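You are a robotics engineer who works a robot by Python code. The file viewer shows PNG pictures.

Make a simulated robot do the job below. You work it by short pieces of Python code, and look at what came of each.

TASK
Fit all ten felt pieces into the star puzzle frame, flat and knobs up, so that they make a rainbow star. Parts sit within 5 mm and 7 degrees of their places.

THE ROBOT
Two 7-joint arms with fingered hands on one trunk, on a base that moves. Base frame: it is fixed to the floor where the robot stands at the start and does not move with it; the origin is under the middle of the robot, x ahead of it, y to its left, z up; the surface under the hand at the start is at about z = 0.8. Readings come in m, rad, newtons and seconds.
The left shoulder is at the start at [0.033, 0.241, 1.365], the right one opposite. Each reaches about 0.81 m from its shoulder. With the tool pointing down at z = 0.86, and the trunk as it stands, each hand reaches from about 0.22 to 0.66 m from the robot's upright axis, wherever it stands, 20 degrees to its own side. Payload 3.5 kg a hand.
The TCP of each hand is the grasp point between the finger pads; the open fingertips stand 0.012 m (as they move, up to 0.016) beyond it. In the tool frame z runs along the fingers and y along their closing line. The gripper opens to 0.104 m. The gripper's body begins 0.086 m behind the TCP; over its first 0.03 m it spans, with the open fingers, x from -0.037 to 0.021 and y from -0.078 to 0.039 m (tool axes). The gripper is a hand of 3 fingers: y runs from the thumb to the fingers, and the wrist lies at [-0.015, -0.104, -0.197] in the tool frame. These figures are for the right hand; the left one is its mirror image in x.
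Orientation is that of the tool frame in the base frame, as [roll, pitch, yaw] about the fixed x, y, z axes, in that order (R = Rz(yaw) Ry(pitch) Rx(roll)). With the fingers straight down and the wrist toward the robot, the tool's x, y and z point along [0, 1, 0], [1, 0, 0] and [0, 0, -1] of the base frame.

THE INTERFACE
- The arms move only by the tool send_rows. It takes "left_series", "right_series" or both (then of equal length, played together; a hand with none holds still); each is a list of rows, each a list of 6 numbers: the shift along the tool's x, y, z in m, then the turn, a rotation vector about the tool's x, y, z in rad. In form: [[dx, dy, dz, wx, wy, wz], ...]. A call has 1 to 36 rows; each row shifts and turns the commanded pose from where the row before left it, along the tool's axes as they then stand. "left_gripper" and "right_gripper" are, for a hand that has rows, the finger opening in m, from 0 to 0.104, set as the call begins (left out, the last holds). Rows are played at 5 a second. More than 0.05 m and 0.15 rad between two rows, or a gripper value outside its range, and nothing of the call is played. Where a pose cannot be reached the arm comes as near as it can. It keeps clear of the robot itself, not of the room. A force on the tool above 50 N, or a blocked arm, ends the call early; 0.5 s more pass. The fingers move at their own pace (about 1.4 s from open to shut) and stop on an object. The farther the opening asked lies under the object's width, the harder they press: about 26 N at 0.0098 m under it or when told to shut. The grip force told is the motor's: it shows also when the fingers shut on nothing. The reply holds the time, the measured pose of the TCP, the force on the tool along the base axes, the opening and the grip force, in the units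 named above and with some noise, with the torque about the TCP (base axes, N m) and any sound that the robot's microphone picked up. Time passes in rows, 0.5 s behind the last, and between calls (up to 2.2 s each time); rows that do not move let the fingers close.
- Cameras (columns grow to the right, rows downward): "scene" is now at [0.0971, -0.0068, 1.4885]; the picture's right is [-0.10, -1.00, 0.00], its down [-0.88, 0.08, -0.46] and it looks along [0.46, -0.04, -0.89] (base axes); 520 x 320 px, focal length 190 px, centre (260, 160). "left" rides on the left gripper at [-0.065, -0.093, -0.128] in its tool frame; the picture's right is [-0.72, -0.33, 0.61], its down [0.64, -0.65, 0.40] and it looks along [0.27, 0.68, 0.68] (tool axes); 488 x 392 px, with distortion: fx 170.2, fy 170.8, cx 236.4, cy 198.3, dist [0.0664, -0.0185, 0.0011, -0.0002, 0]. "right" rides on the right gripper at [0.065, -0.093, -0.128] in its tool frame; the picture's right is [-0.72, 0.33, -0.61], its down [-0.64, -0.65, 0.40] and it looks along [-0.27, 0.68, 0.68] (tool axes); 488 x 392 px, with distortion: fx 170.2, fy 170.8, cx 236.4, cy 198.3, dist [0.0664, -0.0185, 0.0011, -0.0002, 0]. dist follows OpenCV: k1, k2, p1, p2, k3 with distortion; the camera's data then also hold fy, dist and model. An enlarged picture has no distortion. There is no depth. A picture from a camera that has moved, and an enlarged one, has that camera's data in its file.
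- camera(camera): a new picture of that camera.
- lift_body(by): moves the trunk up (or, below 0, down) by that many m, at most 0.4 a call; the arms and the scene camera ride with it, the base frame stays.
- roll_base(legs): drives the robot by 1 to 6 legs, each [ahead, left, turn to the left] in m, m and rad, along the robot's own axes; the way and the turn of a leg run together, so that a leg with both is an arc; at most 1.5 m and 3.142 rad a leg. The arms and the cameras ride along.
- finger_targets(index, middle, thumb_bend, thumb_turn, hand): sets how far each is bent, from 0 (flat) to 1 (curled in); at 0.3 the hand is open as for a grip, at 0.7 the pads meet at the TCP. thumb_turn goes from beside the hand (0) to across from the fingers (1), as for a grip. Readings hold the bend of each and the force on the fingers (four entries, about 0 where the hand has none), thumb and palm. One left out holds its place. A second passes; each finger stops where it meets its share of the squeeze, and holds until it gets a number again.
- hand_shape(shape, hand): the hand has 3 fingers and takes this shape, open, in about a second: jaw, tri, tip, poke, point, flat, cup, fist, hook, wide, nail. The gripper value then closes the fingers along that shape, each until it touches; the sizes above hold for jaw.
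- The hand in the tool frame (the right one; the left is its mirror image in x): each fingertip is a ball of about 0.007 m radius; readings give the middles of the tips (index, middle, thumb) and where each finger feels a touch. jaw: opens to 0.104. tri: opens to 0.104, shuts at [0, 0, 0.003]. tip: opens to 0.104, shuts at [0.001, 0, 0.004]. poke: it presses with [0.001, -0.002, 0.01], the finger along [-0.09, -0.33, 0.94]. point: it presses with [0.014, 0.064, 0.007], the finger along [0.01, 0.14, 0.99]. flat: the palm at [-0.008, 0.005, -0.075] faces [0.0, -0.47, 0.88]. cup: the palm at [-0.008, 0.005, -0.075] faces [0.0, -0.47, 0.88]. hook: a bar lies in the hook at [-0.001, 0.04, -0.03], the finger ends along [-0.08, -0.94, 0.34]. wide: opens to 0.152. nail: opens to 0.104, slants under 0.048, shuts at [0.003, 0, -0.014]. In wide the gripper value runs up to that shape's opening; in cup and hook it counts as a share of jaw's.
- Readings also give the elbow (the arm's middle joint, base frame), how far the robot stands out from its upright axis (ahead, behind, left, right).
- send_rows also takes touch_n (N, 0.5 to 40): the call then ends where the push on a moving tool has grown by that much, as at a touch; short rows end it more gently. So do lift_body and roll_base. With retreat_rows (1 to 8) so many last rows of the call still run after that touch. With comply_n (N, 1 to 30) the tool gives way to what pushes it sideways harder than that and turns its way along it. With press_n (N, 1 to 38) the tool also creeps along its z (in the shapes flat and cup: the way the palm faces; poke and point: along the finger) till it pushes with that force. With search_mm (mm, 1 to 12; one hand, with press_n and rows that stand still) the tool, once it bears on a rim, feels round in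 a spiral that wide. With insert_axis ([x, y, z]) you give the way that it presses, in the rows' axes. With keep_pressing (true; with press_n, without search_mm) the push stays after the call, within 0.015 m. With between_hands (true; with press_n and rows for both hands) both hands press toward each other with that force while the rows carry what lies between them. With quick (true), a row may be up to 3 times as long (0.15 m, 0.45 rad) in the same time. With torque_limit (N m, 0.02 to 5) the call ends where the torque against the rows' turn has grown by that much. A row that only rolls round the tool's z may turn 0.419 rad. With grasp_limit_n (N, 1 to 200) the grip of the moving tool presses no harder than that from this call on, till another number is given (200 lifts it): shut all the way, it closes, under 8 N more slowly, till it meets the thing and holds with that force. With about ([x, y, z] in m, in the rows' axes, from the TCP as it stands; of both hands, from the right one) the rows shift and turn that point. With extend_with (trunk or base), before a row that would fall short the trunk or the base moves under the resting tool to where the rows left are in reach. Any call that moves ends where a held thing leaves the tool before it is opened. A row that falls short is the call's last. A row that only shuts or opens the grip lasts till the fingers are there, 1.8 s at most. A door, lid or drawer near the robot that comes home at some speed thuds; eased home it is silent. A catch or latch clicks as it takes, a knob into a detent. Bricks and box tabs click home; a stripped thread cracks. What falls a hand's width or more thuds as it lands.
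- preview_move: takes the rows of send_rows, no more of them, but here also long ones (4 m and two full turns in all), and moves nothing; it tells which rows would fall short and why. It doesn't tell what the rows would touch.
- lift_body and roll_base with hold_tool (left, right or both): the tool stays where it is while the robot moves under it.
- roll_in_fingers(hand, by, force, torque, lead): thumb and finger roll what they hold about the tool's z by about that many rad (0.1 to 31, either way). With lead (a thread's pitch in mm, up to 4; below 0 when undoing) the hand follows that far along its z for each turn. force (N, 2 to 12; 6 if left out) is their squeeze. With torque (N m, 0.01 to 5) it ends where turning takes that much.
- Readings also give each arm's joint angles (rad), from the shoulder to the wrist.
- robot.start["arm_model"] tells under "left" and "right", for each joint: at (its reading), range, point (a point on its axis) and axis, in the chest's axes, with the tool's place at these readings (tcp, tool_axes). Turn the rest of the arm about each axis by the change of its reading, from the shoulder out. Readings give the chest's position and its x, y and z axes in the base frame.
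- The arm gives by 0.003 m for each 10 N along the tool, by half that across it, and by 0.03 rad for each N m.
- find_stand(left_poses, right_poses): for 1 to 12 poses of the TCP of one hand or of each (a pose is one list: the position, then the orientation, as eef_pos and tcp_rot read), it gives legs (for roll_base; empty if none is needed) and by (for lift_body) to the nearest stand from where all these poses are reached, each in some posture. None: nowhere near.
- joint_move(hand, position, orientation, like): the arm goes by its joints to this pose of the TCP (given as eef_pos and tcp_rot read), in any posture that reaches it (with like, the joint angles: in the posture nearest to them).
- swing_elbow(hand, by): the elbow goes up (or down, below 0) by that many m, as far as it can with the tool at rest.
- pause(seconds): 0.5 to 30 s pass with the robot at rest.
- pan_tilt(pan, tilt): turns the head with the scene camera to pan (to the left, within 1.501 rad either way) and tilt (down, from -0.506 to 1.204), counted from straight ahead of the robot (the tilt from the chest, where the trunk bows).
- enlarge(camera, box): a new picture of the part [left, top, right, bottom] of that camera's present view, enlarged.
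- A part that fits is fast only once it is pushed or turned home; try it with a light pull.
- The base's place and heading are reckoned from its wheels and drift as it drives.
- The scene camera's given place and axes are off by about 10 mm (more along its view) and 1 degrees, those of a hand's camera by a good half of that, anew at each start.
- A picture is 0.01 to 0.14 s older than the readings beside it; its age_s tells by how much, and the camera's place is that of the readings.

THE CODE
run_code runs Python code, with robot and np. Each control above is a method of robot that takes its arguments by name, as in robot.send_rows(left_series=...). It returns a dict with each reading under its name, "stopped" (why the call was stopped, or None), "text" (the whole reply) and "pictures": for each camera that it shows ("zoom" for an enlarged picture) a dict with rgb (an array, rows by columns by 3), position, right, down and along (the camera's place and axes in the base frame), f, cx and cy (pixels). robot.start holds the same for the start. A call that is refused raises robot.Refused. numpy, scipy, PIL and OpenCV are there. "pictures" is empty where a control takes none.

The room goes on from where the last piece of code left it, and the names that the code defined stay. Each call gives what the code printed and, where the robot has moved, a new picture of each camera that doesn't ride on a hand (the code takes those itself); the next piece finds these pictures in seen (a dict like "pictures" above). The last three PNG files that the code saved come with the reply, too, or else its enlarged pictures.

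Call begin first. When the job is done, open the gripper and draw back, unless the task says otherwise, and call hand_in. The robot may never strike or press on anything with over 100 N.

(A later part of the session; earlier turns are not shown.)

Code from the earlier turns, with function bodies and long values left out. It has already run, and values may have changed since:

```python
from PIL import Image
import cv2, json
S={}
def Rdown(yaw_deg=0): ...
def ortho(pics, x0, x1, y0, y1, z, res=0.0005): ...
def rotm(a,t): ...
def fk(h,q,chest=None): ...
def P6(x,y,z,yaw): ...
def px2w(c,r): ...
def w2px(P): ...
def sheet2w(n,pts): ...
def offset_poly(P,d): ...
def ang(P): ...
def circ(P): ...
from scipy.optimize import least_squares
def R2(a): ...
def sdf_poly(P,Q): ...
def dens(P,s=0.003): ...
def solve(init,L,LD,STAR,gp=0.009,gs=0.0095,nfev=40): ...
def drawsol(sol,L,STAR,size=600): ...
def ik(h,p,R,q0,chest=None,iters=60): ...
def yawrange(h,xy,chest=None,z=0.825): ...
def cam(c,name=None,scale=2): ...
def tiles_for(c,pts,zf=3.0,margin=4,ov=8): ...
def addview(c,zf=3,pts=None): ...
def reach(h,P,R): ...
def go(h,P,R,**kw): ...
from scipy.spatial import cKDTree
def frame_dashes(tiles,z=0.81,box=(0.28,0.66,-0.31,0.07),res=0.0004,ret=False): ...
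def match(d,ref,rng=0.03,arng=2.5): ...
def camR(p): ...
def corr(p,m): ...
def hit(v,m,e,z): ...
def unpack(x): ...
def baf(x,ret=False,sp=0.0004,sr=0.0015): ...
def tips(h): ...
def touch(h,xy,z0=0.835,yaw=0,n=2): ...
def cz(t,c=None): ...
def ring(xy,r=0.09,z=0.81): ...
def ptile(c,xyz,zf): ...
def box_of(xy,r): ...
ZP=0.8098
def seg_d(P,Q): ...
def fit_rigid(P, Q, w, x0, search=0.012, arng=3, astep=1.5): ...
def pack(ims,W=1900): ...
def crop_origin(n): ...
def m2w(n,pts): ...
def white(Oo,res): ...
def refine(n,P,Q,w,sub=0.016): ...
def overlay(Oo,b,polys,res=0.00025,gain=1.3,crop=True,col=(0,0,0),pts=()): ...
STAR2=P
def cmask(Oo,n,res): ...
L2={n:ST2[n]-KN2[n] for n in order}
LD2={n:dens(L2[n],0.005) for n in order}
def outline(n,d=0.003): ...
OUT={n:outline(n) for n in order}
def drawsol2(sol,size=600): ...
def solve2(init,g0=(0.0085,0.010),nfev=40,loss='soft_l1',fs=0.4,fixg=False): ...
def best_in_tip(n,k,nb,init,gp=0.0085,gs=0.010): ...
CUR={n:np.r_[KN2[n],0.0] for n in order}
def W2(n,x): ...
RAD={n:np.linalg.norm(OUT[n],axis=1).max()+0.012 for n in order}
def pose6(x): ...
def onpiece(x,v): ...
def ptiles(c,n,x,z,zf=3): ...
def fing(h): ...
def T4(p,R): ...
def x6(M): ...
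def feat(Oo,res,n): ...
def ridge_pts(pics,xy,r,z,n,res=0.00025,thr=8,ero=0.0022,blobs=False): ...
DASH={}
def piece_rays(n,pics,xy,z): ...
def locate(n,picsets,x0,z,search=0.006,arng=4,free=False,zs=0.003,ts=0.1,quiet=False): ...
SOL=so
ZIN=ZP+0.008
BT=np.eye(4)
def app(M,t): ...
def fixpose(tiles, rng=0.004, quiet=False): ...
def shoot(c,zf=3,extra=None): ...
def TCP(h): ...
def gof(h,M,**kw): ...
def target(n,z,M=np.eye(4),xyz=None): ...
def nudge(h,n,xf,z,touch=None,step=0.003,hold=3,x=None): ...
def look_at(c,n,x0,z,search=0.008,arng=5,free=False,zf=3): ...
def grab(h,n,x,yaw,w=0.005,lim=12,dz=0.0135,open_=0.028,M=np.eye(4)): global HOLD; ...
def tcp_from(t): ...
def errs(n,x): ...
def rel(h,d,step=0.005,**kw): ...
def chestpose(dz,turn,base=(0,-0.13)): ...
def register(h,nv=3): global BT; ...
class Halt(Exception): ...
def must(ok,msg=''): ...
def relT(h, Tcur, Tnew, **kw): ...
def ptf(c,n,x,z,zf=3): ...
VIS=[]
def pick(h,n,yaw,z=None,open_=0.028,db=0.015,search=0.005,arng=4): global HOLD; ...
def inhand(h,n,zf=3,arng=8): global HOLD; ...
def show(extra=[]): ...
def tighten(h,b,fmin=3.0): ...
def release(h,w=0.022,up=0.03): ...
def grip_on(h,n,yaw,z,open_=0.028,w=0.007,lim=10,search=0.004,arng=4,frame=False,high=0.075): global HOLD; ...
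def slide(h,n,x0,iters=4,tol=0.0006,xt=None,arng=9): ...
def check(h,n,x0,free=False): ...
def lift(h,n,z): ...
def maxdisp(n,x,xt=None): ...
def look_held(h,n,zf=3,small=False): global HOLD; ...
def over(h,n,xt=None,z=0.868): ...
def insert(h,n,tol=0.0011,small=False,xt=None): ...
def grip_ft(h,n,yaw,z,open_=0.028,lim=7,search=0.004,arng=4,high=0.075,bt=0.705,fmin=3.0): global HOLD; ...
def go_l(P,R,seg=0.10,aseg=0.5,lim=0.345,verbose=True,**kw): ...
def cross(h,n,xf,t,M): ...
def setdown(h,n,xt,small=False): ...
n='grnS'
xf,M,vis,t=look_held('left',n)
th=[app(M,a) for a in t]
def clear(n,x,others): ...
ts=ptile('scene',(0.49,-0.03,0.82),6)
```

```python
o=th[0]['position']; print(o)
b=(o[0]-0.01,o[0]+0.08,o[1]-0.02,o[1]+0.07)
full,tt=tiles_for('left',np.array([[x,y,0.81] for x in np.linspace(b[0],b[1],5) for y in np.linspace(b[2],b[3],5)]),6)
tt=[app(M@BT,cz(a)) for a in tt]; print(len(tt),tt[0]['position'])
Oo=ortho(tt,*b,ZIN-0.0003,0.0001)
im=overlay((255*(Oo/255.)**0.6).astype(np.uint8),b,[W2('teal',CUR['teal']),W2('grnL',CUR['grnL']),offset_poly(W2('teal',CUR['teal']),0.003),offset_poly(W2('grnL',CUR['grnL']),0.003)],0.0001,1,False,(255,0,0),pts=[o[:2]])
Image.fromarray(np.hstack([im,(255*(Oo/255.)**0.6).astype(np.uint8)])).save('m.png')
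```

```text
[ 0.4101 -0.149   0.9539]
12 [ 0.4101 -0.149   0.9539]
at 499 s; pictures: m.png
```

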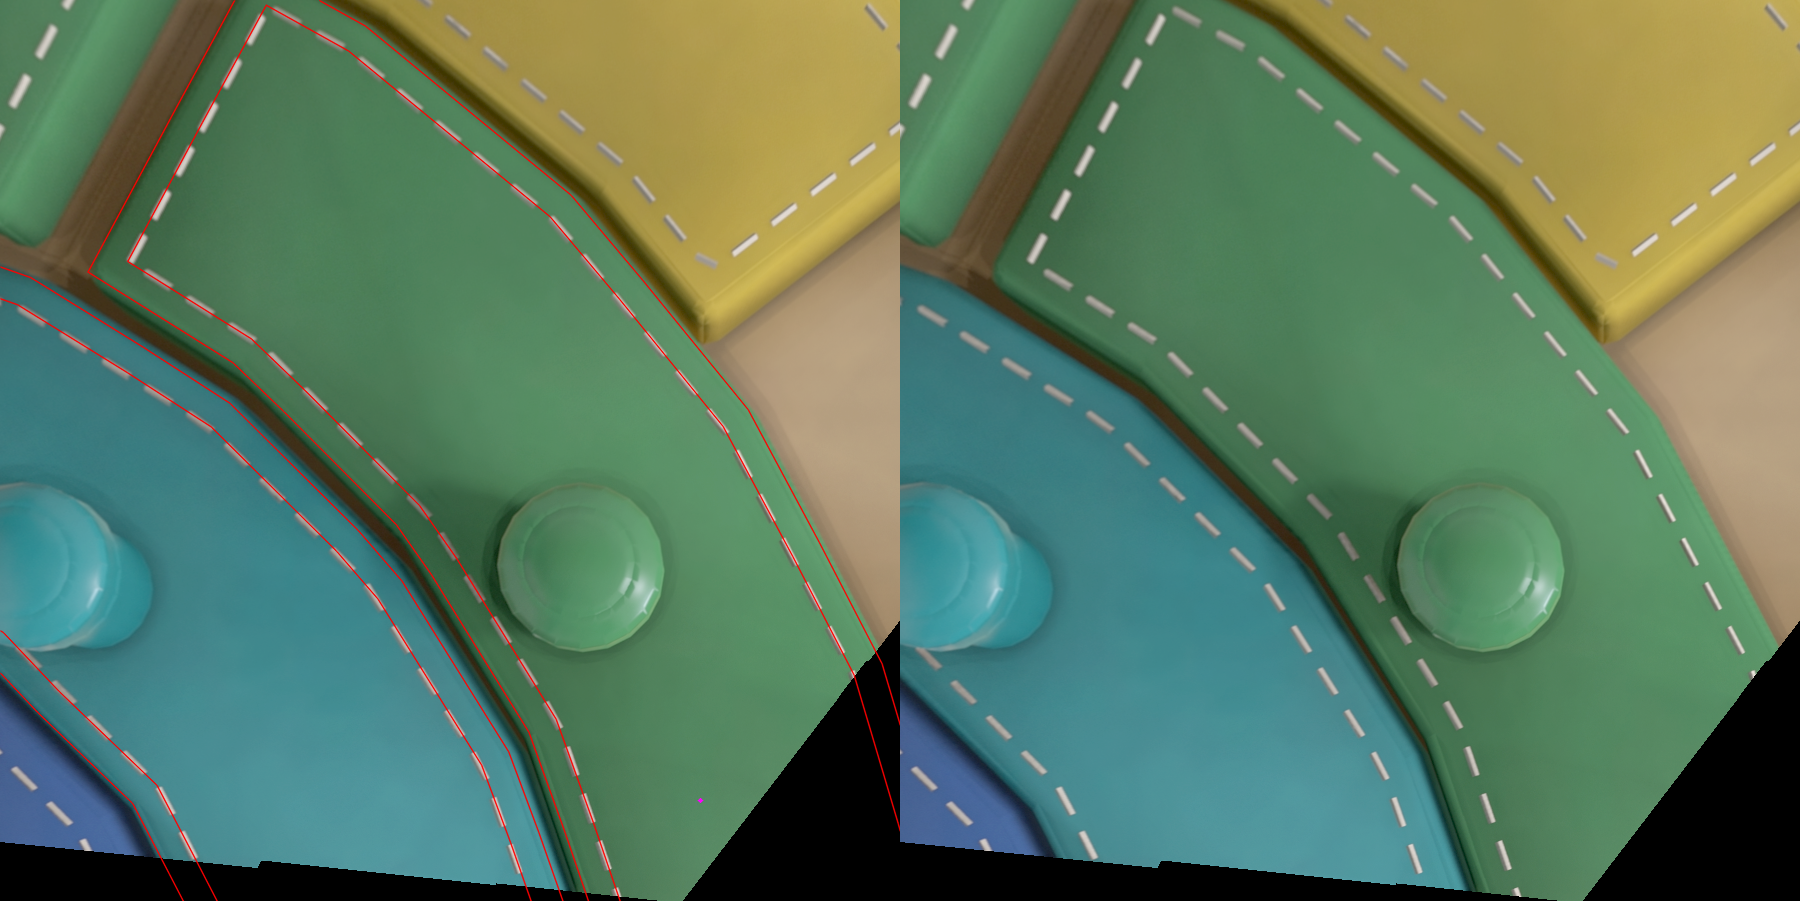

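```python
PLACED=['yelL','purple','blue','teal','grnL']
def clear(n,x,others):
    Q=dens(L2[n],0.002)@R2(x[2]).T+x[:2]; out={}
    for m in others:
        d=sdf_poly(W2(m,CUR[m]),Q)
        if d.min()<0.014: out[m]=(round(float(d.min())*1000-7.4,1),Q[d.argmin()].round(3).tolist())
    d=-sdf_poly(STAR2,Q); out['frame']=(round(float(d.min())*1000-8.9,1),Q[d.argmin()].round(3).tolist()); return out
def roomiest(n,others,reg=0.15):
    D=dens(L2[n],0.002); Ws=[W2(m,CUR[m]) for m in others]
    def f(x):
        Q=D@R2(x[2]).T+x[:2]; c=np.concatenate([sdf_poly(W,Q)-0.0074 for W in Ws]+[-sdf_poly(STAR2,Q)-0.0089])*1000
        return np.r_[np.exp(-np.minimum(c,8)/0.6)*6,(x-SOL[n])*[1000,1000,40]*reg]
    return least_squares(f,SOL[n],x_scale=[.001,.001,.02]).x
xt=roomiest(n,PLACED); print(errs(n,xt),clear(n,xt,PLACED),clear(n,SOL[n],PLACED))
try:
    xf=insert('left',n,tol=0.0006,xt=xt)
    release('left',w=0.021,up=0.045); check('left',n,xf)
finally: show([cam('left')['rgb']])
```

```text
dx 0.4 dy 0.6 dyaw 0.08 maxdisp 0.7 {'yelL': (1.4, [0.508, -0.037]), 'teal': (1.3, [0.477, -0.05]), 'grnL': (1.3, [0.482, -0.092]), 'frame': (1.3, [0.495, -0.015])} {'yelL': (1.7, [0.505, -0.064]), 'teal': (1.0, [0.476, -0.05]), 'grnL': (0.6, [0.482, -0.092]), 'frame': (1.7, [0.495, -0.016])}
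  grnS dx 0.2 dy 0.0 dyaw -1.24 maxdisp 1.4 | z 0.8318 tilt -0.3 -1.9 | hold [ 2.7  0.  13.8] [2.4, 3.7, 0.0, 0.1, 4.7, 0.0]
left p [ 0.4917 -0.0584  0.8443] rpy [176.2  -4.4 101.8] F [-0.6, 0.1, -0.8] w 0.0054 g 5.1 stop None
  grnS dx 0.5 dy 0.7 dyaw 0.16 maxdisp 1.0 | z 0.8317 tilt -0.2 0.0 | hold [ 2.8  0.1 13.9] [2.3, 3.6, 0.0, 0.0, 4.8, 0.1]
left p [ 0.4913 -0.0585  0.8346] rpy [176.2  -4.9 101.9] F [0.4, 0.5, 0.5] w 0.0054 g 5.2 stop None
  grnS dx 0.2 dy 0.5 dyaw 0.61 maxdisp 0.9 | z 0.8232 tilt 0.6 0.3 | hold [ 2.8  0.1 13.9] [2.1, 3.6, 0.0, 0.0, 4.7, 0.0]
left p [ 0.4913 -0.0581  0.8311] rpy [176.2  -4.4 101.4] F [0.4, 0.1, 0.1] w 0.0054 g 5.6 stop None
  grnS dx 0.1 dy 0.8 dyaw 0.65 maxdisp 1.1 | z 0.8190 tilt 0.5 0.5 | hold [ 2.9  0.  13.8] [2.2, 3.6, 0.0, 0.0, 4.6, 0.0]
left p [ 0.4902 -0.0573  0.8302] rpy [175.7  -3.9 100.9] F [1.2, 0.3, 2.6] w 0.0054 g 5.4 stop None
  grnS dx 0.3 dy 0.5 dyaw 0.83 maxdisp 1.2 | z 0.8185 tilt 0.3 1.0 | hold [ 3.  -0.  13.5] [2.4, 4.1, 0.0, 0.0, 5.0, 0.1]
  tips [[-0.0054, 0.0178, 0.0037], [0.0107, 0.0178, 0.0038], [-0.0012, -0.0195, 0.0032]] ff [0.0, 0.0, 0.0, 0.0, 0.7, 0.1] w 0.0217 g 0.1 F [0.0, -0.3, 0.5]
left p [ 0.4901 -0.0566  0.8749] rpy [175.7  -3.9 100.8] F [-0.5, 0.7, 0.6] w 0.0214 g 0.2 stop None
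  frame fix n 127/224 rms 0.11 shift [-1.5 -1. ] rot(mrad) [0.7 1.8 0.8]
grnS xy 0.4914 -0.0547 yaw 96.63 z 0.8178 tilt -0.0 0.0 | sc 0.60 dashes [28]/39 rms 0.16 sd [0.05 0.05 0.1  0.01 0.   0.  ]
RESULT grnS dx 0.9 dy 0.1 dyaw 1.18 maxdisp 1.9
at 510 s; pictures: scene, m.png
```

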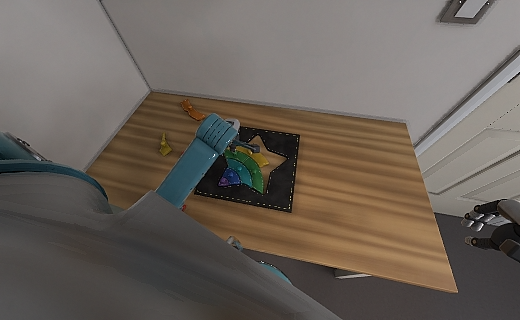

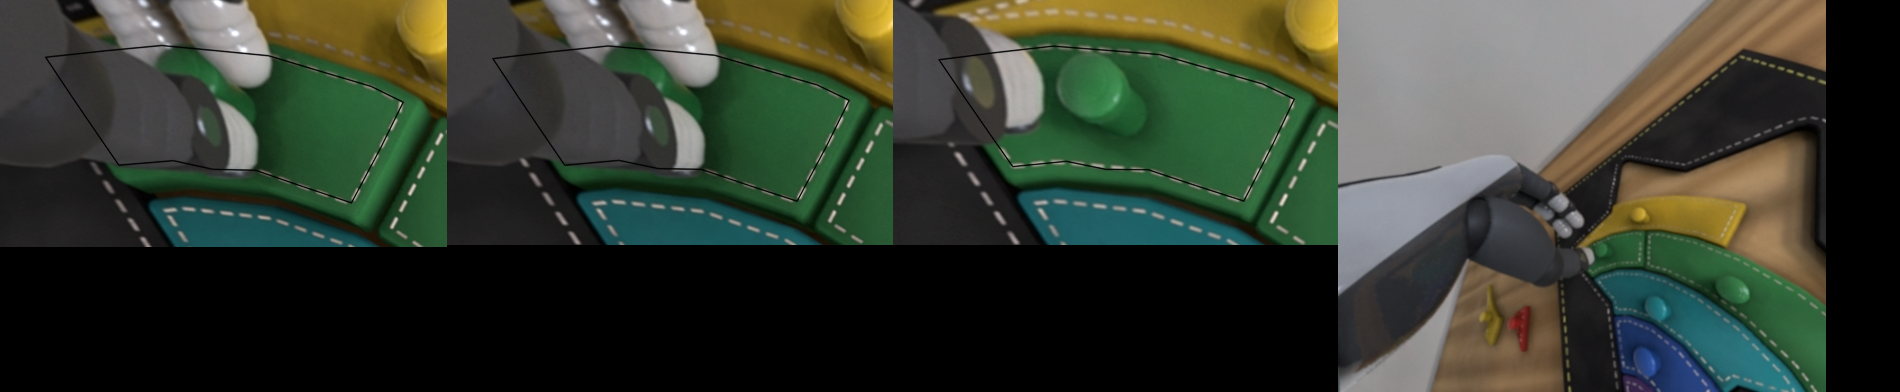

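```python
def survey(c,names,free=True,zf=3.5):
    E_=np.vstack([dens(OUT[m],0.008)@R2(CUR[m][2]).T+CUR[m][:2] for m in names]); E_=np.c_[E_,np.full(len(E_),ZIN)]
    t=shoot(c,zf,E_); M=fixpose(t); t=[app(M,a) for a in t]
    for m in names:
        x,vis=locate(m,[t],CUR[m],ZIN-0.0003,search=0.003,arng=3,free=free,quiet=not free)
        x,vis=locate(m,[t],x,ZIN-0.0003,search=0.001,arng=0,quiet=True); CUR[m]=x[:3]; print('    ',m,errs(m,x))
    b=(0.33,0.63,-0.27,0.03); return ortho(t,*b,ZIN,0.0003),t
PLACED.append('grnS')
rel('left',[0,0,0.02],step=0.02,verbose=False)
must(go_l((0.53,0.03,0.92),Rdown(-25),hold=3))
Oo,t=survey('left',PLACED); show([Oo])
```

```text
left p [0.531  0.0313 0.9195] rpy [180.   0.  65.] F [0.9, -0.1, 0.5] w 0.0214 g 0.2 stop None
  frame fix n 174/248 rms 0.09 shift [-0.5  0.6] rot(mrad) [ 1.5 -0.4 -0.8]
yelL xy 0.5079 -0.1078 yaw 14.32 z 0.8177 tilt 0.1 -0.2 | sc 0.78 dashes [71]/71 rms 0.10 sd [0.09 0.1  0.08 0.22 0.18 0.16]
     yelL dx 0.6 dy -0.3 dyaw -0.23 maxdisp 1.1
purple xy 0.3806 -0.0467 yaw -23.23 z 0.8168 tilt 2.6 1.0 | sc 0.13 dashes [3]/14 rms 0.07 sd [0.54 0.92 2.58 3.01 5.96 5.64]
     purple dx 0.4 dy -0.2 dyaw 1.71 maxdisp 1.0
blue xy 0.4052 -0.0664 yaw -25.46 z 0.8177 tilt -0.6 -0.7 | sc 0.46 dashes [17]/32 rms 0.08 sd [0.08 0.24 0.24 0.8  1.01 1.4 ]
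     blue dx -0.0 dy 0.7 dyaw 0.13 maxdisp 0.8
teal xy 0.4314 -0.0880 yaw 106.08 z 0.8172 tilt 0.3 0.6 | sc 0.59 dashes [42]/59 rms 0.14 sd [0.05 0.14 0.1  0.39 0.37 0.44]
     teal dx -0.1 dy 0.1 dyaw 0.15 maxdisp 0.4
grnL xy 0.4313 -0.1385 yaw -87.25 z 0.8175 tilt -0.0 -0.2 | sc 0.48 dashes [31]/58 rms 0.14 sd [0.09 0.26 0.16 0.44 0.32 0.34]
     grnL dx 0.9 dy 0.6 dyaw -0.04 maxdisp 1.1
grnS xy 0.4916 -0.0543 yaw 96.35 z 0.8174 tilt -0.3 0.4 | sc 0.83 dashes [38]/39 rms 0.15 sd [0.13 0.09 0.15 0.39 0.43 0.46]
     grnS dx 1.1 dy 0.5 dyaw 0.99 maxdisp 2.0
at 513 s; pictures: scene, m.png
```

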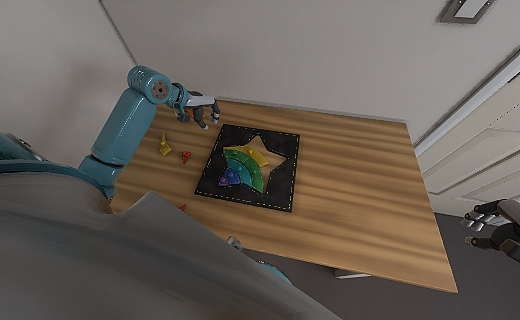

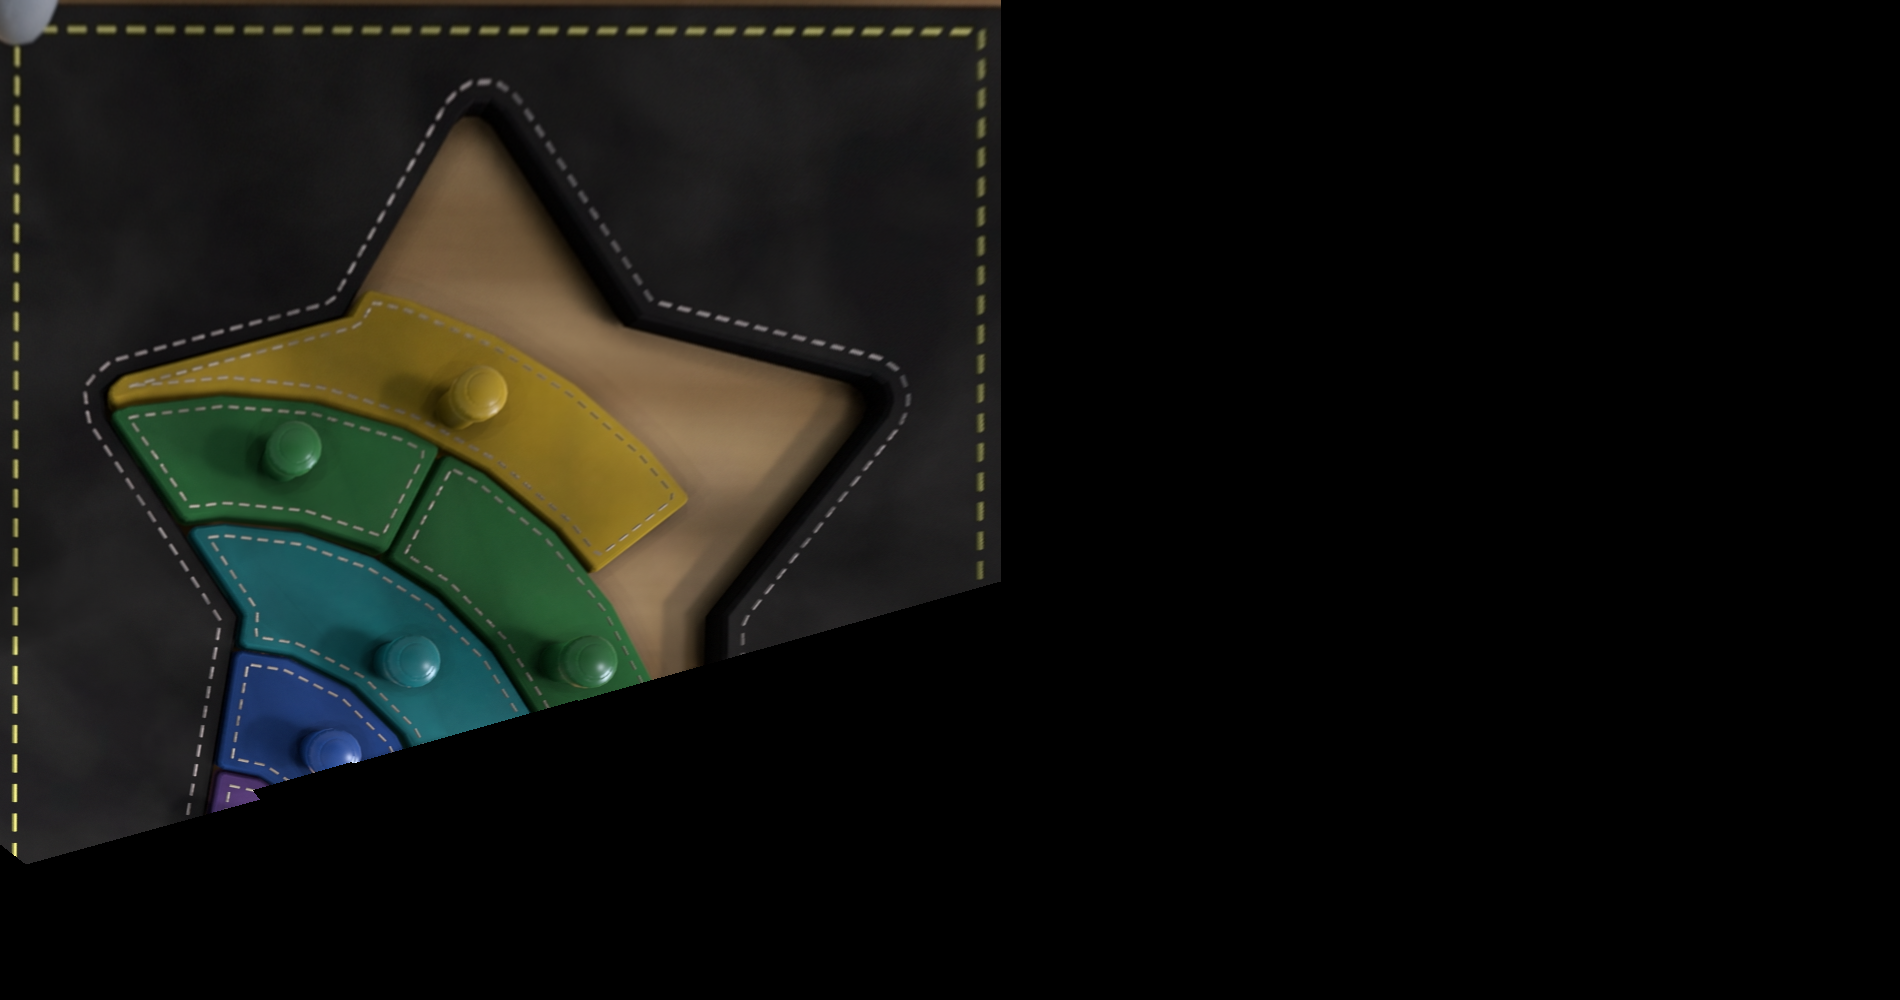

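```python
n='yelS'
try:
    must(go_l((0.49,0.18,0.90),Rdown(-35)))
    grip_ft('left',n,-35,ZP,high=0.06); print(S['left_elbow']); lift('left',n,ZP)
    rel('left',[0.0,0,0.025],step=0.01,verbose=False)
    setdown('left',n,np.r_[0.365,0.15,np.radians(80)]); print(S['left_elbow'])
finally: show([cam('left')['rgb']])
```

```text
left p [0.4902 0.1804 0.8998] rpy [-179.9    0.2   54.9] F [0.3, -0.2, -0.6] w 0.0214 g 0.1 stop None
yelS xy 0.4869 0.2218 yaw 0.15 z 0.8098 tilt -0.0 0.0 | sc 0.43 dashes [23]/37 rms 0.18 sd [0.07 0.07 0.16 0.01 0.   0.  ]
left p [0.4862 0.2224 0.8229] rpy [179.9   0.3  54.9] F [0.2, 1.1, 0.0] w 0.0263 g 0.1 stop None
yelS xy 0.4864 0.2229 yaw 0.15 z 0.8098 tilt 0.0 0.0 | sc 0.44 dashes [18]/37 rms 0.17 sd [0.07 0.08 0.17 0.01 0.   0.  ]
  knob in tool [ 1.5  0.2 12.4]
  tips [[-0.0065, 0.012, 0.0037], [0.0108, 0.0124, 0.0036], [0.0001, -0.0102, 0.002]] ff [1.0, 1.3, 0.0, 0.0, 2.1, 0.1] w 0.0113 g 3.5 F [-0.6, 0.3, -0.4]
  targets [0.693 0.705 0.705] [0.68, 0.67, 0.69, 1.0]
  tips [[-0.0064, 0.01, 0.0042], [0.0108, 0.0109, 0.0043], [0.0017, -0.0109, 0.0026]] ff [0.5, 1.8, 0.0, 0.0, 1.6, 0.0] w 0.0074 g 1.9 F [0.3, -0.1, 1.4]
  targets [0.703 0.711 0.715] [0.67, 0.66, 0.69, 1.0]
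  tips [[-0.0069, 0.0083, 0.0054], [0.0118, 0.0115, 0.0051], [0.0018, -0.0096, 0.0023]] ff [1.3, 3.8, 0.0, 0.0, 5.4, 0.0] w 0.0055 g 5.5 F [0.0, 0.5, 0.8]
[0.1457, 0.208, 1.0249]
left p [0.4879 0.223  0.8591] rpy [179.9   0.3  54.9] F [-0.8, 0.6, 0.2] w 0.0054 g 5.0 stop None
  tips [[-0.0069, 0.0083, 0.0054], [0.0118, 0.0115, 0.0051], [0.0018, -0.0096, 0.0023]] ff [1.7, 3.5, 0.0, 0.0, 4.9, 0.0] w 0.0054 g 5.0 F [-0.8, 0.6, 0.2]
yelS xy 0.4891 0.2235 yaw -3.65 z 0.8436 tilt 0.8 4.2 | sc 0.26 dashes [16]/37 rms 0.11 sd [0.47 0.14 0.29 0.62 0.59 0.62]
  hold [ 2.8  1.6 15.1] yaw 31.39 tilt -1.4 3.9 [1.7, 3.5, 0.0, 0.0, 4.9, 0.0]
left p [0.3663 0.1474 0.8755] rpy [176.1  -1.4 138.1] F [0.8, 0.9, -0.2] w 0.0054 g 5.0 stop None
yelS xy 0.3644 0.1503 yaw 79.86 z 0.8257 tilt -0.7 0.7 | sc 0.30 dashes [16]/37 rms 0.08 sd [0.17 0.48 0.3  0.56 0.59 0.54]
  hold [ 2.7  1.4 15.2] yaw 31.39 tilt -1.5 4.7 [1.8, 3.9, 0.0, 0.1, 4.7, 0.0]
left p [0.3667 0.1488 0.8241] rpy [175.4  -1.3 138.8] F [-0.9, -0.7, -0.1] w 0.0054 g 5.2 stop None
  tips [[-0.0067, 0.0201, 0.0044], [0.0108, 0.0197, 0.004], [0.0014, -0.0213, 0.0027]] ff [0.0, 0.0, 0.1, 0.0, 0.1, 0.1] w 0.0245 g 0.1 F [-0.3, -0.1, 0.3]
left p [0.3666 0.148  0.8632] rpy [175.4  -1.3 138.8] F [-0.9, -0.3, 1.4] w 0.0245 g 0.0 stop None
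yelS xy 0.3660 0.1513 yaw 78.07 z 0.8098 tilt -0.0 0.0 | sc 0.41 dashes [21]/37 rms 0.11 sd [0.08 0.05 0.17 0.01 0.   0.  ]
[0.0139, 0.1302, 0.9982]
at 543 s; pictures: scene, m.png
```

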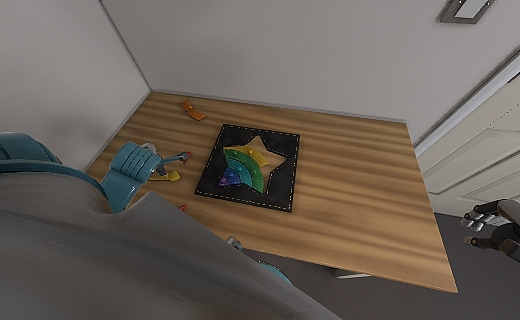

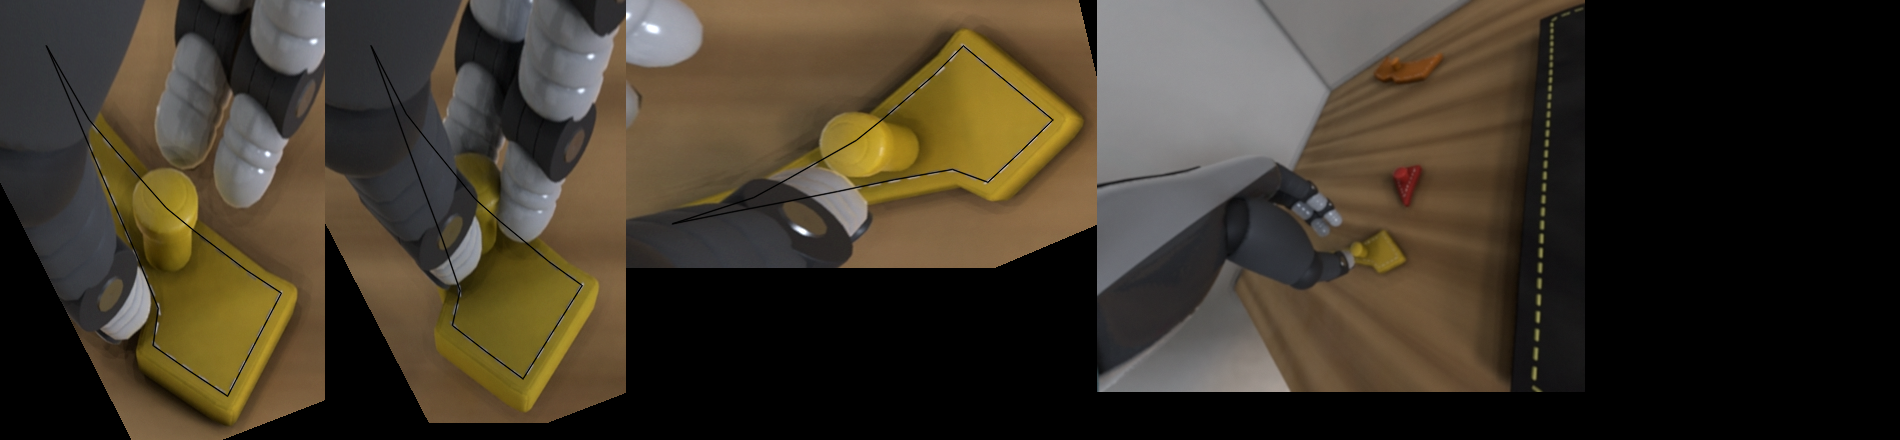

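```python
def retemplate(n,t,z):
    x,vis=locate(n,[t],CUR[n],z,search=0.004,arng=4)
    Q,w,Oo,b,B=ridge_pts(t,x[:2],RAD[n],z,n,blobs=True,res=0.0002)
    loc=lambda P:(P-x[:2])@R2(x[2])
    Bl=loc(B); ok=np.abs(sdf_poly(L2[n],Bl))<0.001; Bl=Bl[ok]
    dd,ii=cKDTree(Bl).query(DASH[n]); m=dd<0.0012
    A=np.linalg.lstsq(np.c_[DASH[n][m],np.ones(m.sum())],Bl[ii[m]],rcond=None)[0]; print('  affine',A.T.round(4).tolist(),m.sum(),len(Bl))
    af=lambda P:np.c_[P,np.ones(len(P))]@A
    old=af(DASH[n][dd>0.0025]); DASH[n]=np.vstack([Bl,old]); L2[n]=refine(n,af(L2[n]),loc(Q),w,0.03); LD2[n]=dens(L2[n],0.005); OUT[n]=outline(n)
    x,vis=locate(n,[t],x,z,search=0.001,arng=0); CUR[n]=x[:3]; VIS.extend(vis)
def closeup(c,n,z,zf=4):
    E_=dens(OUT[n],0.008)@R2(CUR[n][2]).T+CUR[n][:2]; E_=np.c_[E_,np.full(len(E_),z)]
    t=shoot(c,zf,E_); M=fixpose(t); return [app(M,a) for a in t]
try:
    must(go_l((0.43,0.14,0.885),Rdown(-45),hold=3))
    t=closeup('left',n,ZP); retemplate(n,t,ZP)
    xt=roomiest(n,PLACED); print(errs(n,xt),clear(n,xt,PLACED))
    grip_ft('left',n,-48,ZP,high=0.06); print(S['left_elbow']); lift('left',n,ZP)
finally: show([cam('left')['rgb']])
```

```text
left p [0.429  0.139  0.8857] rpy [179.9  -0.2  45.2] F [-0.6, 0.0, 0.1] w 0.0245 g 0.1 stop None
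  frame fix n 260/319 rms 0.17 shift [ 1.3 -3.9] rot(mrad) [-2.2 -2.  -2.4]
yelS xy 0.3661 0.1502 yaw 77.95 z 0.8098 tilt 0.0 0.0 | sc 0.78 dashes [34]/37 rms 0.14 sd [0.04 0.04 0.08 0.01 0.   0.  ]
  affine [[0.9964, -0.0012, 0.0], [-0.0008, 0.9985, 0.0]] 34 39
yelS xy 0.3661 0.1502 yaw 77.95 z 0.8098 tilt 0.0 0.0 | sc 0.79 dashes [39]/42 rms 0.03 sd [0.03 0.03 0.06 0.01 0.   0.  ]
dx 0.4 dy -0.2 dyaw -0.37 maxdisp 0.7 {'yelL': (1.5, [0.457, -0.156]), 'grnL': (1.5, [0.427, -0.172]), 'frame': (1.3, [0.443, -0.185])}
yelS xy 0.3635 0.1518 yaw 78.11 z 0.8098 tilt 0.0 0.0 | sc 0.67 dashes [32]/42 rms 0.10 sd [0.04 0.04 0.08 0.01 0.   0.  ]
left p [0.3629 0.152  0.8217] rpy [179.9  -0.1  42.1] F [-0.8, -0.8, 0.1] w 0.0251 g 0.0 stop None
yelS xy 0.3640 0.1506 yaw 78.14 z 0.8098 tilt 0.0 0.0 | sc 0.42 dashes [19]/42 rms 0.14 sd [0.05 0.06 0.09 0.01 0.   0.  ]
  knob in tool [ 2.3  0.7 12.8]
  tips [[-0.0062, 0.0116, 0.0043], [0.0106, 0.0121, 0.0037], [-0.0005, -0.0134, 0.0031]] ff [0.0, 0.0, 0.0, 0.0, 0.0, 0.1] w 0.0085 g 0.1 F [0.0, 0.2, -0.5]
  targets [0.693 0.705 0.705] [0.66, 0.66, 0.7, 1.0]
  tips [[-0.0067, 0.0108, 0.0046], [0.0113, 0.0104, 0.0065], [-0.0001, -0.0106, 0.0044]] ff [2.6, 4.1, 0.0, 0.0, 4.2, 0.1] w 0.0062 g 5.0 F [0.2, -0.8, 1.4]
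[0.0272, 0.231, 1.0781]
left p [0.3616 0.1507 0.8578] rpy [179.9  -0.1  42.1] F [0.3, 0.0, -0.6] w 0.0064 g 4.9 stop None
  tips [[-0.0056, 0.0093, 0.0046], [0.0113, 0.0104, 0.0065], [0.001, -0.0112, 0.0041]] ff [2.0, 3.3, 0.0, 0.0, 4.4, 0.0] w 0.0064 g 4.9 F [0.3, 0.0, -0.6]
yelS xy 0.3642 0.1520 yaw 73.01 z 0.8437 tilt 0.2 1.7 | sc 0.50 dashes [23]/42 rms 0.09 sd [0.21 0.05 0.33 0.29 0.48 0.71]
  hold [ 2.3  0.5 14.3] yaw 120.82 tilt -1.1 1.4 [2.0, 3.3, 0.0, 0.0, 4.4, 0.0]
at 560 s; pictures: scene, m.png
```

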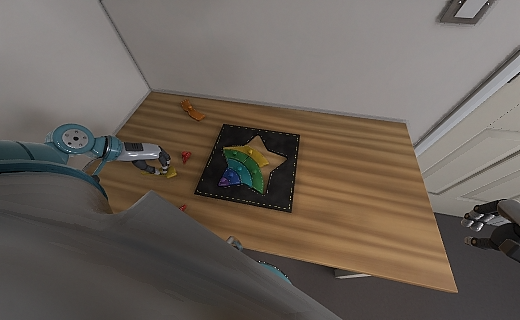

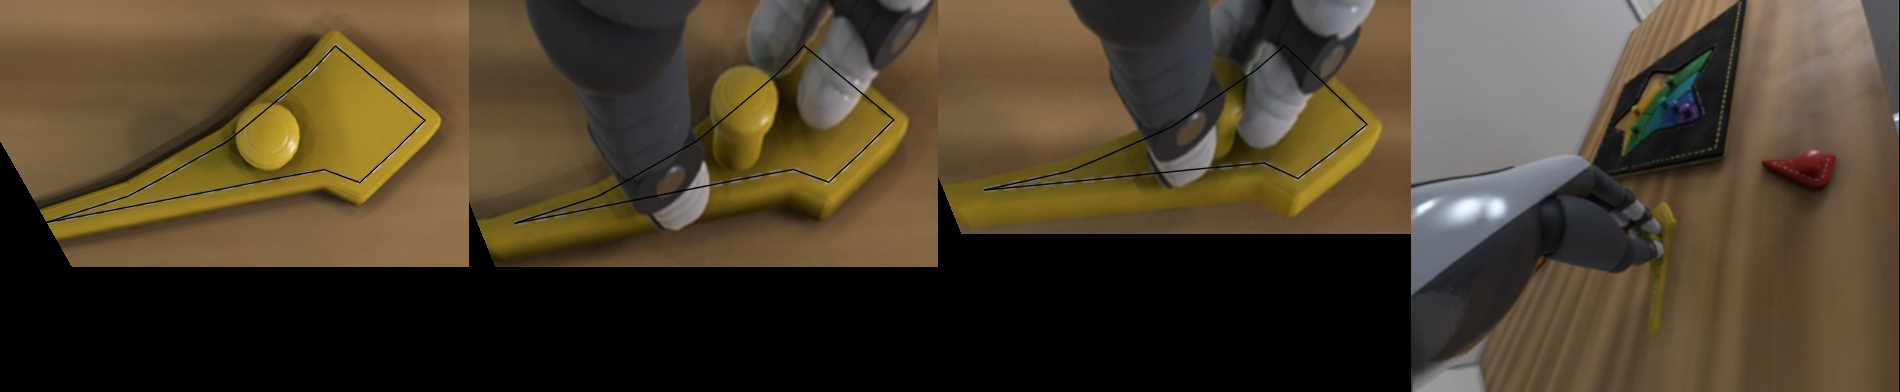

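```python
try:
    rel('left',[0.0,0,0.025],step=0.01,verbose=False)
    must(gof('left',target(n,0.875,xyz=np.r_[0.45,-0.02,np.radians(120)]),step=0.025,astep=0.1))
    over('left',n,xt=xt,z=0.872); xf=insert('left',n,tol=0.0006,xt=xt)
    release('left',w=0.021,up=0.045); check('left',n,xf,free=True)
finally: show([cam('left')['rgb']])
```

```text
left p [ 0.4517 -0.0215  0.89  ] rpy [178.6  -0.9  89. ] F [0.2, 0.5, -0.8] w 0.0063 g 4.5 stop None
left p [ 0.4363 -0.1806  0.887 ] rpy [179.   -0.9 124.2] F [-0.2, -0.1, -0.2] w 0.0062 g 5.1 stop None
yelS xy 0.4358 -0.1781 yaw 154.01 z 0.8725 tilt -1.3 0.4 | sc 0.51 dashes [23]/42 rms 0.09 sd [0.07 0.21 0.34 0.28 0.72 0.42]
  hold [ 2.5  0.4 14.9] yaw 119.91 tilt -1.8 2.1 [2.2, 3.4, 0.1, 0.0, 4.1, 0.0]
  yelS dx 0.9 dy 0.7 dyaw -0.56 maxdisp 1.6 | z 0.8386 tilt -0.5 -0.4 | hold [ 2.5  0.5 15.1] [2.2, 3.2, 0.0, 0.0, 4.2, 0.0]
left p [ 0.4347 -0.1804  0.8453] rpy [178.   -2.2 125. ] F [0.4, 0.0, -0.5] w 0.0062 g 4.7 stop None
  yelS dx -0.3 dy -0.1 dyaw -0.56 maxdisp 0.7 | z 0.8314 tilt -0.1 0.3 | hold [ 2.5  0.5 15. ] [2.3, 3.3, 0.0, 0.1, 4.1, 0.0]
left p [ 0.4368 -0.1782  0.8459] rpy [177.5  -2.1 125.5] F [0.5, 0.7, 0.1] w 0.0062 g 4.7 stop None
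  yelS dx 0.9 dy 0.1 dyaw -0.17 maxdisp 1.0 | z 0.8314 tilt -0.1 -0.3 | hold [ 2.5  0.5 15.1] [2.2, 3.4, 0.0, 0.0, 4.2, 0.0]
left p [ 0.4365 -0.1781  0.8458] rpy [177.7  -2.4 125.2] F [0.5, 0.4, 0.7] w 0.0062 g 4.5 stop None
  yelS dx 0.6 dy 0.3 dyaw -0.41 maxdisp 1.0 | z 0.8313 tilt 0.3 0.1 | hold [ 2.5  0.5 15.1] [2.1, 3.3, 0.1, 0.0, 4.2, 0.1]
left p [ 0.4364 -0.1784  0.8451] rpy [177.7  -2.4 125.2] F [-0.5, 0.7, 0.0] w 0.0062 g 4.6 stop None
  yelS dx 0.8 dy -0.8 dyaw -0.48 maxdisp 1.4 | z 0.8314 tilt 0.2 0.1 | hold [ 2.5  0.5 15. ] [2.2, 3.3, 0.1, 0.0, 4.2, 0.2]
left p [ 0.4351 -0.1789  0.8467] rpy [177.9  -1.9 125.1] F [-0.4, 0.5, 0.0] w 0.0062 g 4.5 stop None
  yelS dx -0.4 dy -0.2 dyaw -0.26 maxdisp 0.6 | z 0.8313 tilt 0.1 0.2 | hold [ 2.5  0.5 15. ] [2.2, 3.3, 0.0, 0.0, 4.2, 0.1]
Traceback (most recent call last):
  File "code77", line 5, in <module>
    over('left',n,xt=xt,z=0.872); xf=insert('left',n,tol=0.0006,xt=xt)
                                     ~~~~~~^^^^^^^^^^^^^^^^^^^^^^^^^^^
  File "code58", line 23, in insert
    else: VIS.extend(vis); must(False,'not lined up')
                           ~~~~^^^^^^^^^^^^^^^^^^^^^^
  File "code53", line 4, in must
    if not ok: raise Halt(msg)
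               ^^^^^^^^^^^^^^^
Halt: not lined up
at 574 s; pictures: scene, m.png
```

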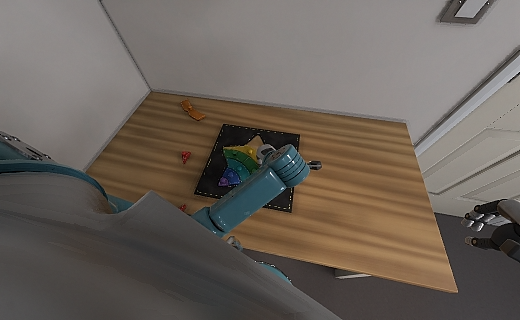

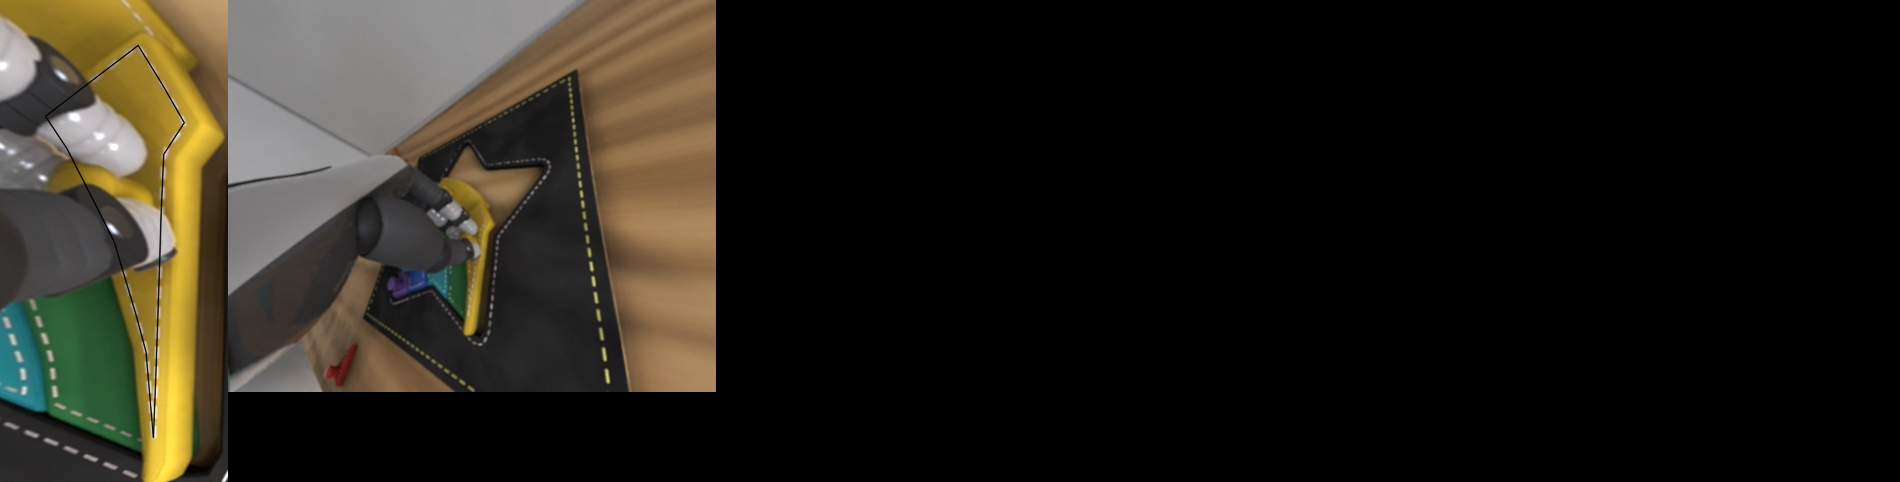

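```python
def blend(xf,xt,g):
    d=xt-xf[:3]; d[2]=(d[2]+np.pi)%(2*np.pi)-np.pi; return xf[:3]+g*d
def insert(h,n,xt,tol=0.0009,small=False,tries=4):
    xf,M,vis,t=look_held(h,n,small=small)
    for k in range(tries):
        for i in range(6):
            md=maxdisp(n,xf,xt)
            if md<tol and np.hypot(*xf[4:])<0.02 and 0.8288<xf[3]<0.8325: break
            r=nudge(h,n,xf,0.8305,touch=3,x=blend(xf,xt,1 if md>0.0015 else 0.65),hold=3); xf,M,vis,t=look_held(h,n,small=small)
        r=nudge(h,n,xf,0.8235,touch=2.5,step=0.0015,x=blend(xf,xt,0.65)); xf,M,vis,t=look_held(h,n,small=small)
        if not r['stopped'] and np.hypot(*xf[4:])<0.03 and xf[3]<0.8250: break
        print('  caught; up again'); VIS.extend(vis); rel(h,[0,0,0.8315-xf[3]],step=0.002,hold=2); xf,M,vis,t=look_held(h,n,small=small)
    else: must(False,'caught on the way in')
    r=nudge(h,n,xf,0.8190,touch=2.5,step=0.002,x=blend(xf,xt,0.65)); xf,M,vis,t=look_held(h,n,small=small)
    for i in range(2):
        r=nudge(h,n,xf,0.8175,touch=3,step=0.002,x=blend(xf,xt,0.65)); xf,M,vis,t=look_held(h,n,small=small)
        if maxdisp(n,xf,xt)<0.001: break
    VIS.extend(vis); must(xf[3]<0.8195,'not down'); return xf
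try:
    xf=insert('left',n,xt,tries=2)
    release('left',w=0.021,up=0.045); check('left',n,xf,free=True)
finally: show([cam('left')['rgb']])
```

```text
yelS dx -0.4 dy -0.2 dyaw -0.39 maxdisp 0.6 | z 0.8313 tilt -0.1 0.1 | hold [ 2.5  0.5 15. ] [2.2, 3.3, 0.0, 0.0, 4.2, 0.1]
left p [ 0.4359 -0.18    0.8384] rpy [177.9  -1.9 125.1] F [-0.1, 0.0, -0.6] w 0.0062 g 5.5 stop None
  yelS dx 0.4 dy -0.7 dyaw -0.41 maxdisp 1.1 | z 0.8240 tilt -0.3 0.0 | hold [ 2.5  0.5 15. ] [2.2, 3.3, 0.1, 0.0, 4.2, 0.0]
left p [ 0.4355 -0.1787  0.8338] rpy [177.7  -2.5 125.2] F [1.5, -0.3, -0.2] w 0.0062 g 4.9 stop None
  yelS dx 0.1 dy 0.1 dyaw -0.20 maxdisp 0.3 | z 0.8194 tilt 0.1 0.0 | hold [ 2.4  0.5 15. ] [2.2, 3.3, 0.0, 0.1, 4.2, 0.1]
left p [ 0.4355 -0.1775  0.831 ] rpy [177.7  -2.3 125.3] F [0.4, 0.0, 0.4] w 0.0062 g 5.0 stop None
  yelS dx 0.0 dy -0.1 dyaw -0.47 maxdisp 0.4 | z 0.8177 tilt -0.7 0.1 | hold [ 2.3  0.4 14.9] [2.2, 3.4, 0.1, 0.1, 4.3, 0.0]
  tips [[-0.0058, 0.0179, 0.004], [0.0107, 0.0187, 0.0043], [0.0003, -0.0198, 0.0034]] ff [0.0, 0.0, 0.1, 0.0, 0.1, 0.1] w 0.0211 g 0.0 F [0.2, 0.4, 0.1]
left p [ 0.4356 -0.1797  0.8757] rpy [177.7  -2.4 125.2] F [0.1, -0.7, 1.1] w 0.0211 g 0.1 stop None
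  frame fix n 201/238 rms 0.08 shift [-0.7 -1. ] rot(mrad) [-0.5  0.4 -0.5]
yelS xy 0.4338 -0.1762 yaw 155.22 z 0.8180 tilt 0.1 0.3 | sc 0.70 dashes [37]/42 rms 0.10 sd [0.06 0.2  0.2  0.31 0.34 0.35]
RESULT yelS dx -0.0 dy -0.1 dyaw -0.21 maxdisp 0.2
at 584 s; pictures: scene, m.png
```

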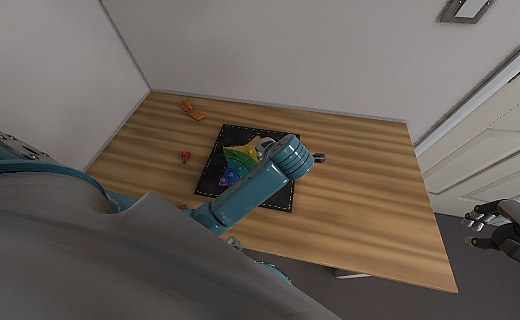

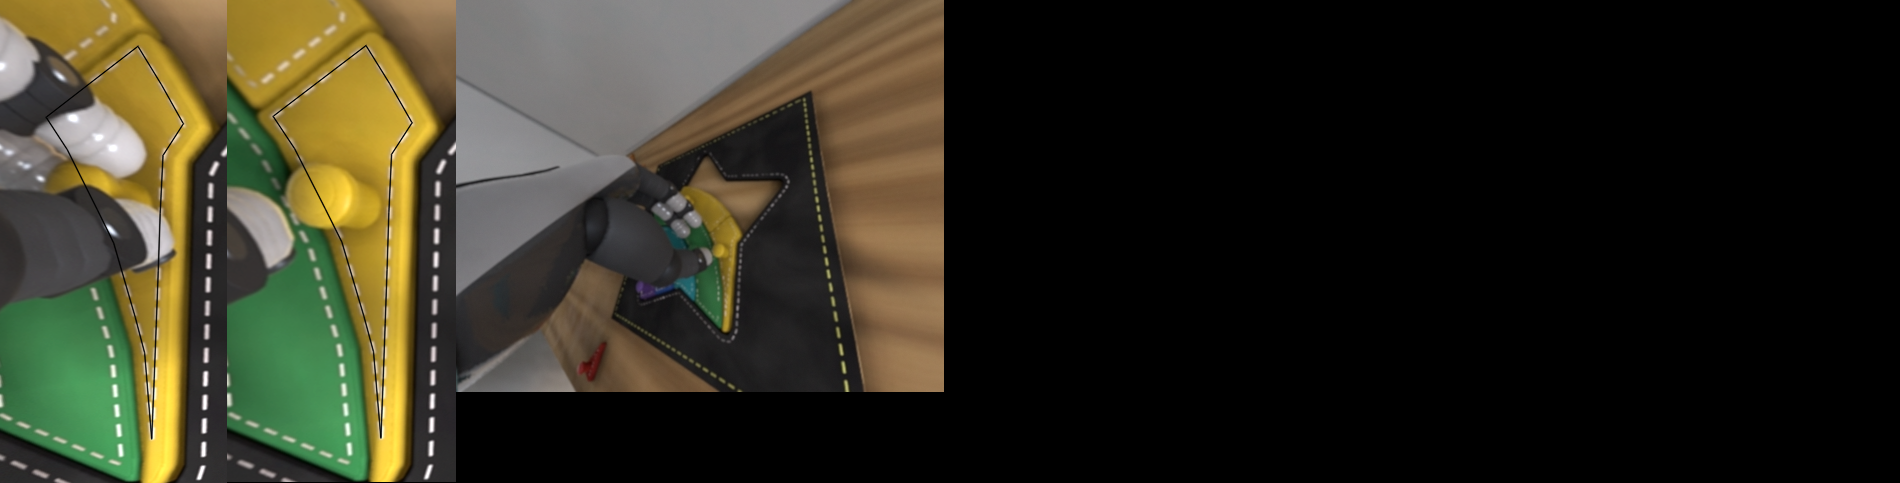

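```python
PLACED.append('yelS'); n='red1'; CUR[n][:2]=[0.4594,0.1285]
try:
    rel('left',[0,0,0.03],step=0.02,verbose=False)
    must(go_l((0.50,-0.02,0.91),Rdown(0))); must(go_l((0.57,0.11,0.885),Rdown(-45),hold=3))
    t=closeup('left',n,ZP,5); x,vis=locate(n,[t],CUR[n],ZP); CUR[n]=x[:3]; xr1=x
    b=box_of(x[:2],0.045); Or=ortho(t,*b,ZP,0.0001); VIS.append(overlay(Or,b,[W2(n,x)],0.0001,1.3,False,pts=[x[:2]])); tr1=t
finally: show([cam('left')['rgb']])
```

```text
left p [ 0.5019 -0.0176  0.91  ] rpy [179.9   0.2  90.1] F [0.2, 0.5, 1.0] w 0.0211 g 0.2 stop None
left p [0.57   0.111  0.8832] rpy [-179.9    0.1   44.6] F [-0.2, 0.2, -0.1] w 0.0211 g 0.0 stop None
  frame fix n 164/223 rms 0.12 shift [-1.  -2.8] rot(mrad) [-1.5  0.6 -1.3]
red1 xy 0.4606 0.1264 yaw 0.12 z 0.8098 tilt 0.0 0.0 | sc 0.71 dashes [12]/15 rms 0.07 sd [0.07 0.06 0.26 0.01 0.   0.  ]
at 591 s; pictures: scene, m.png
```

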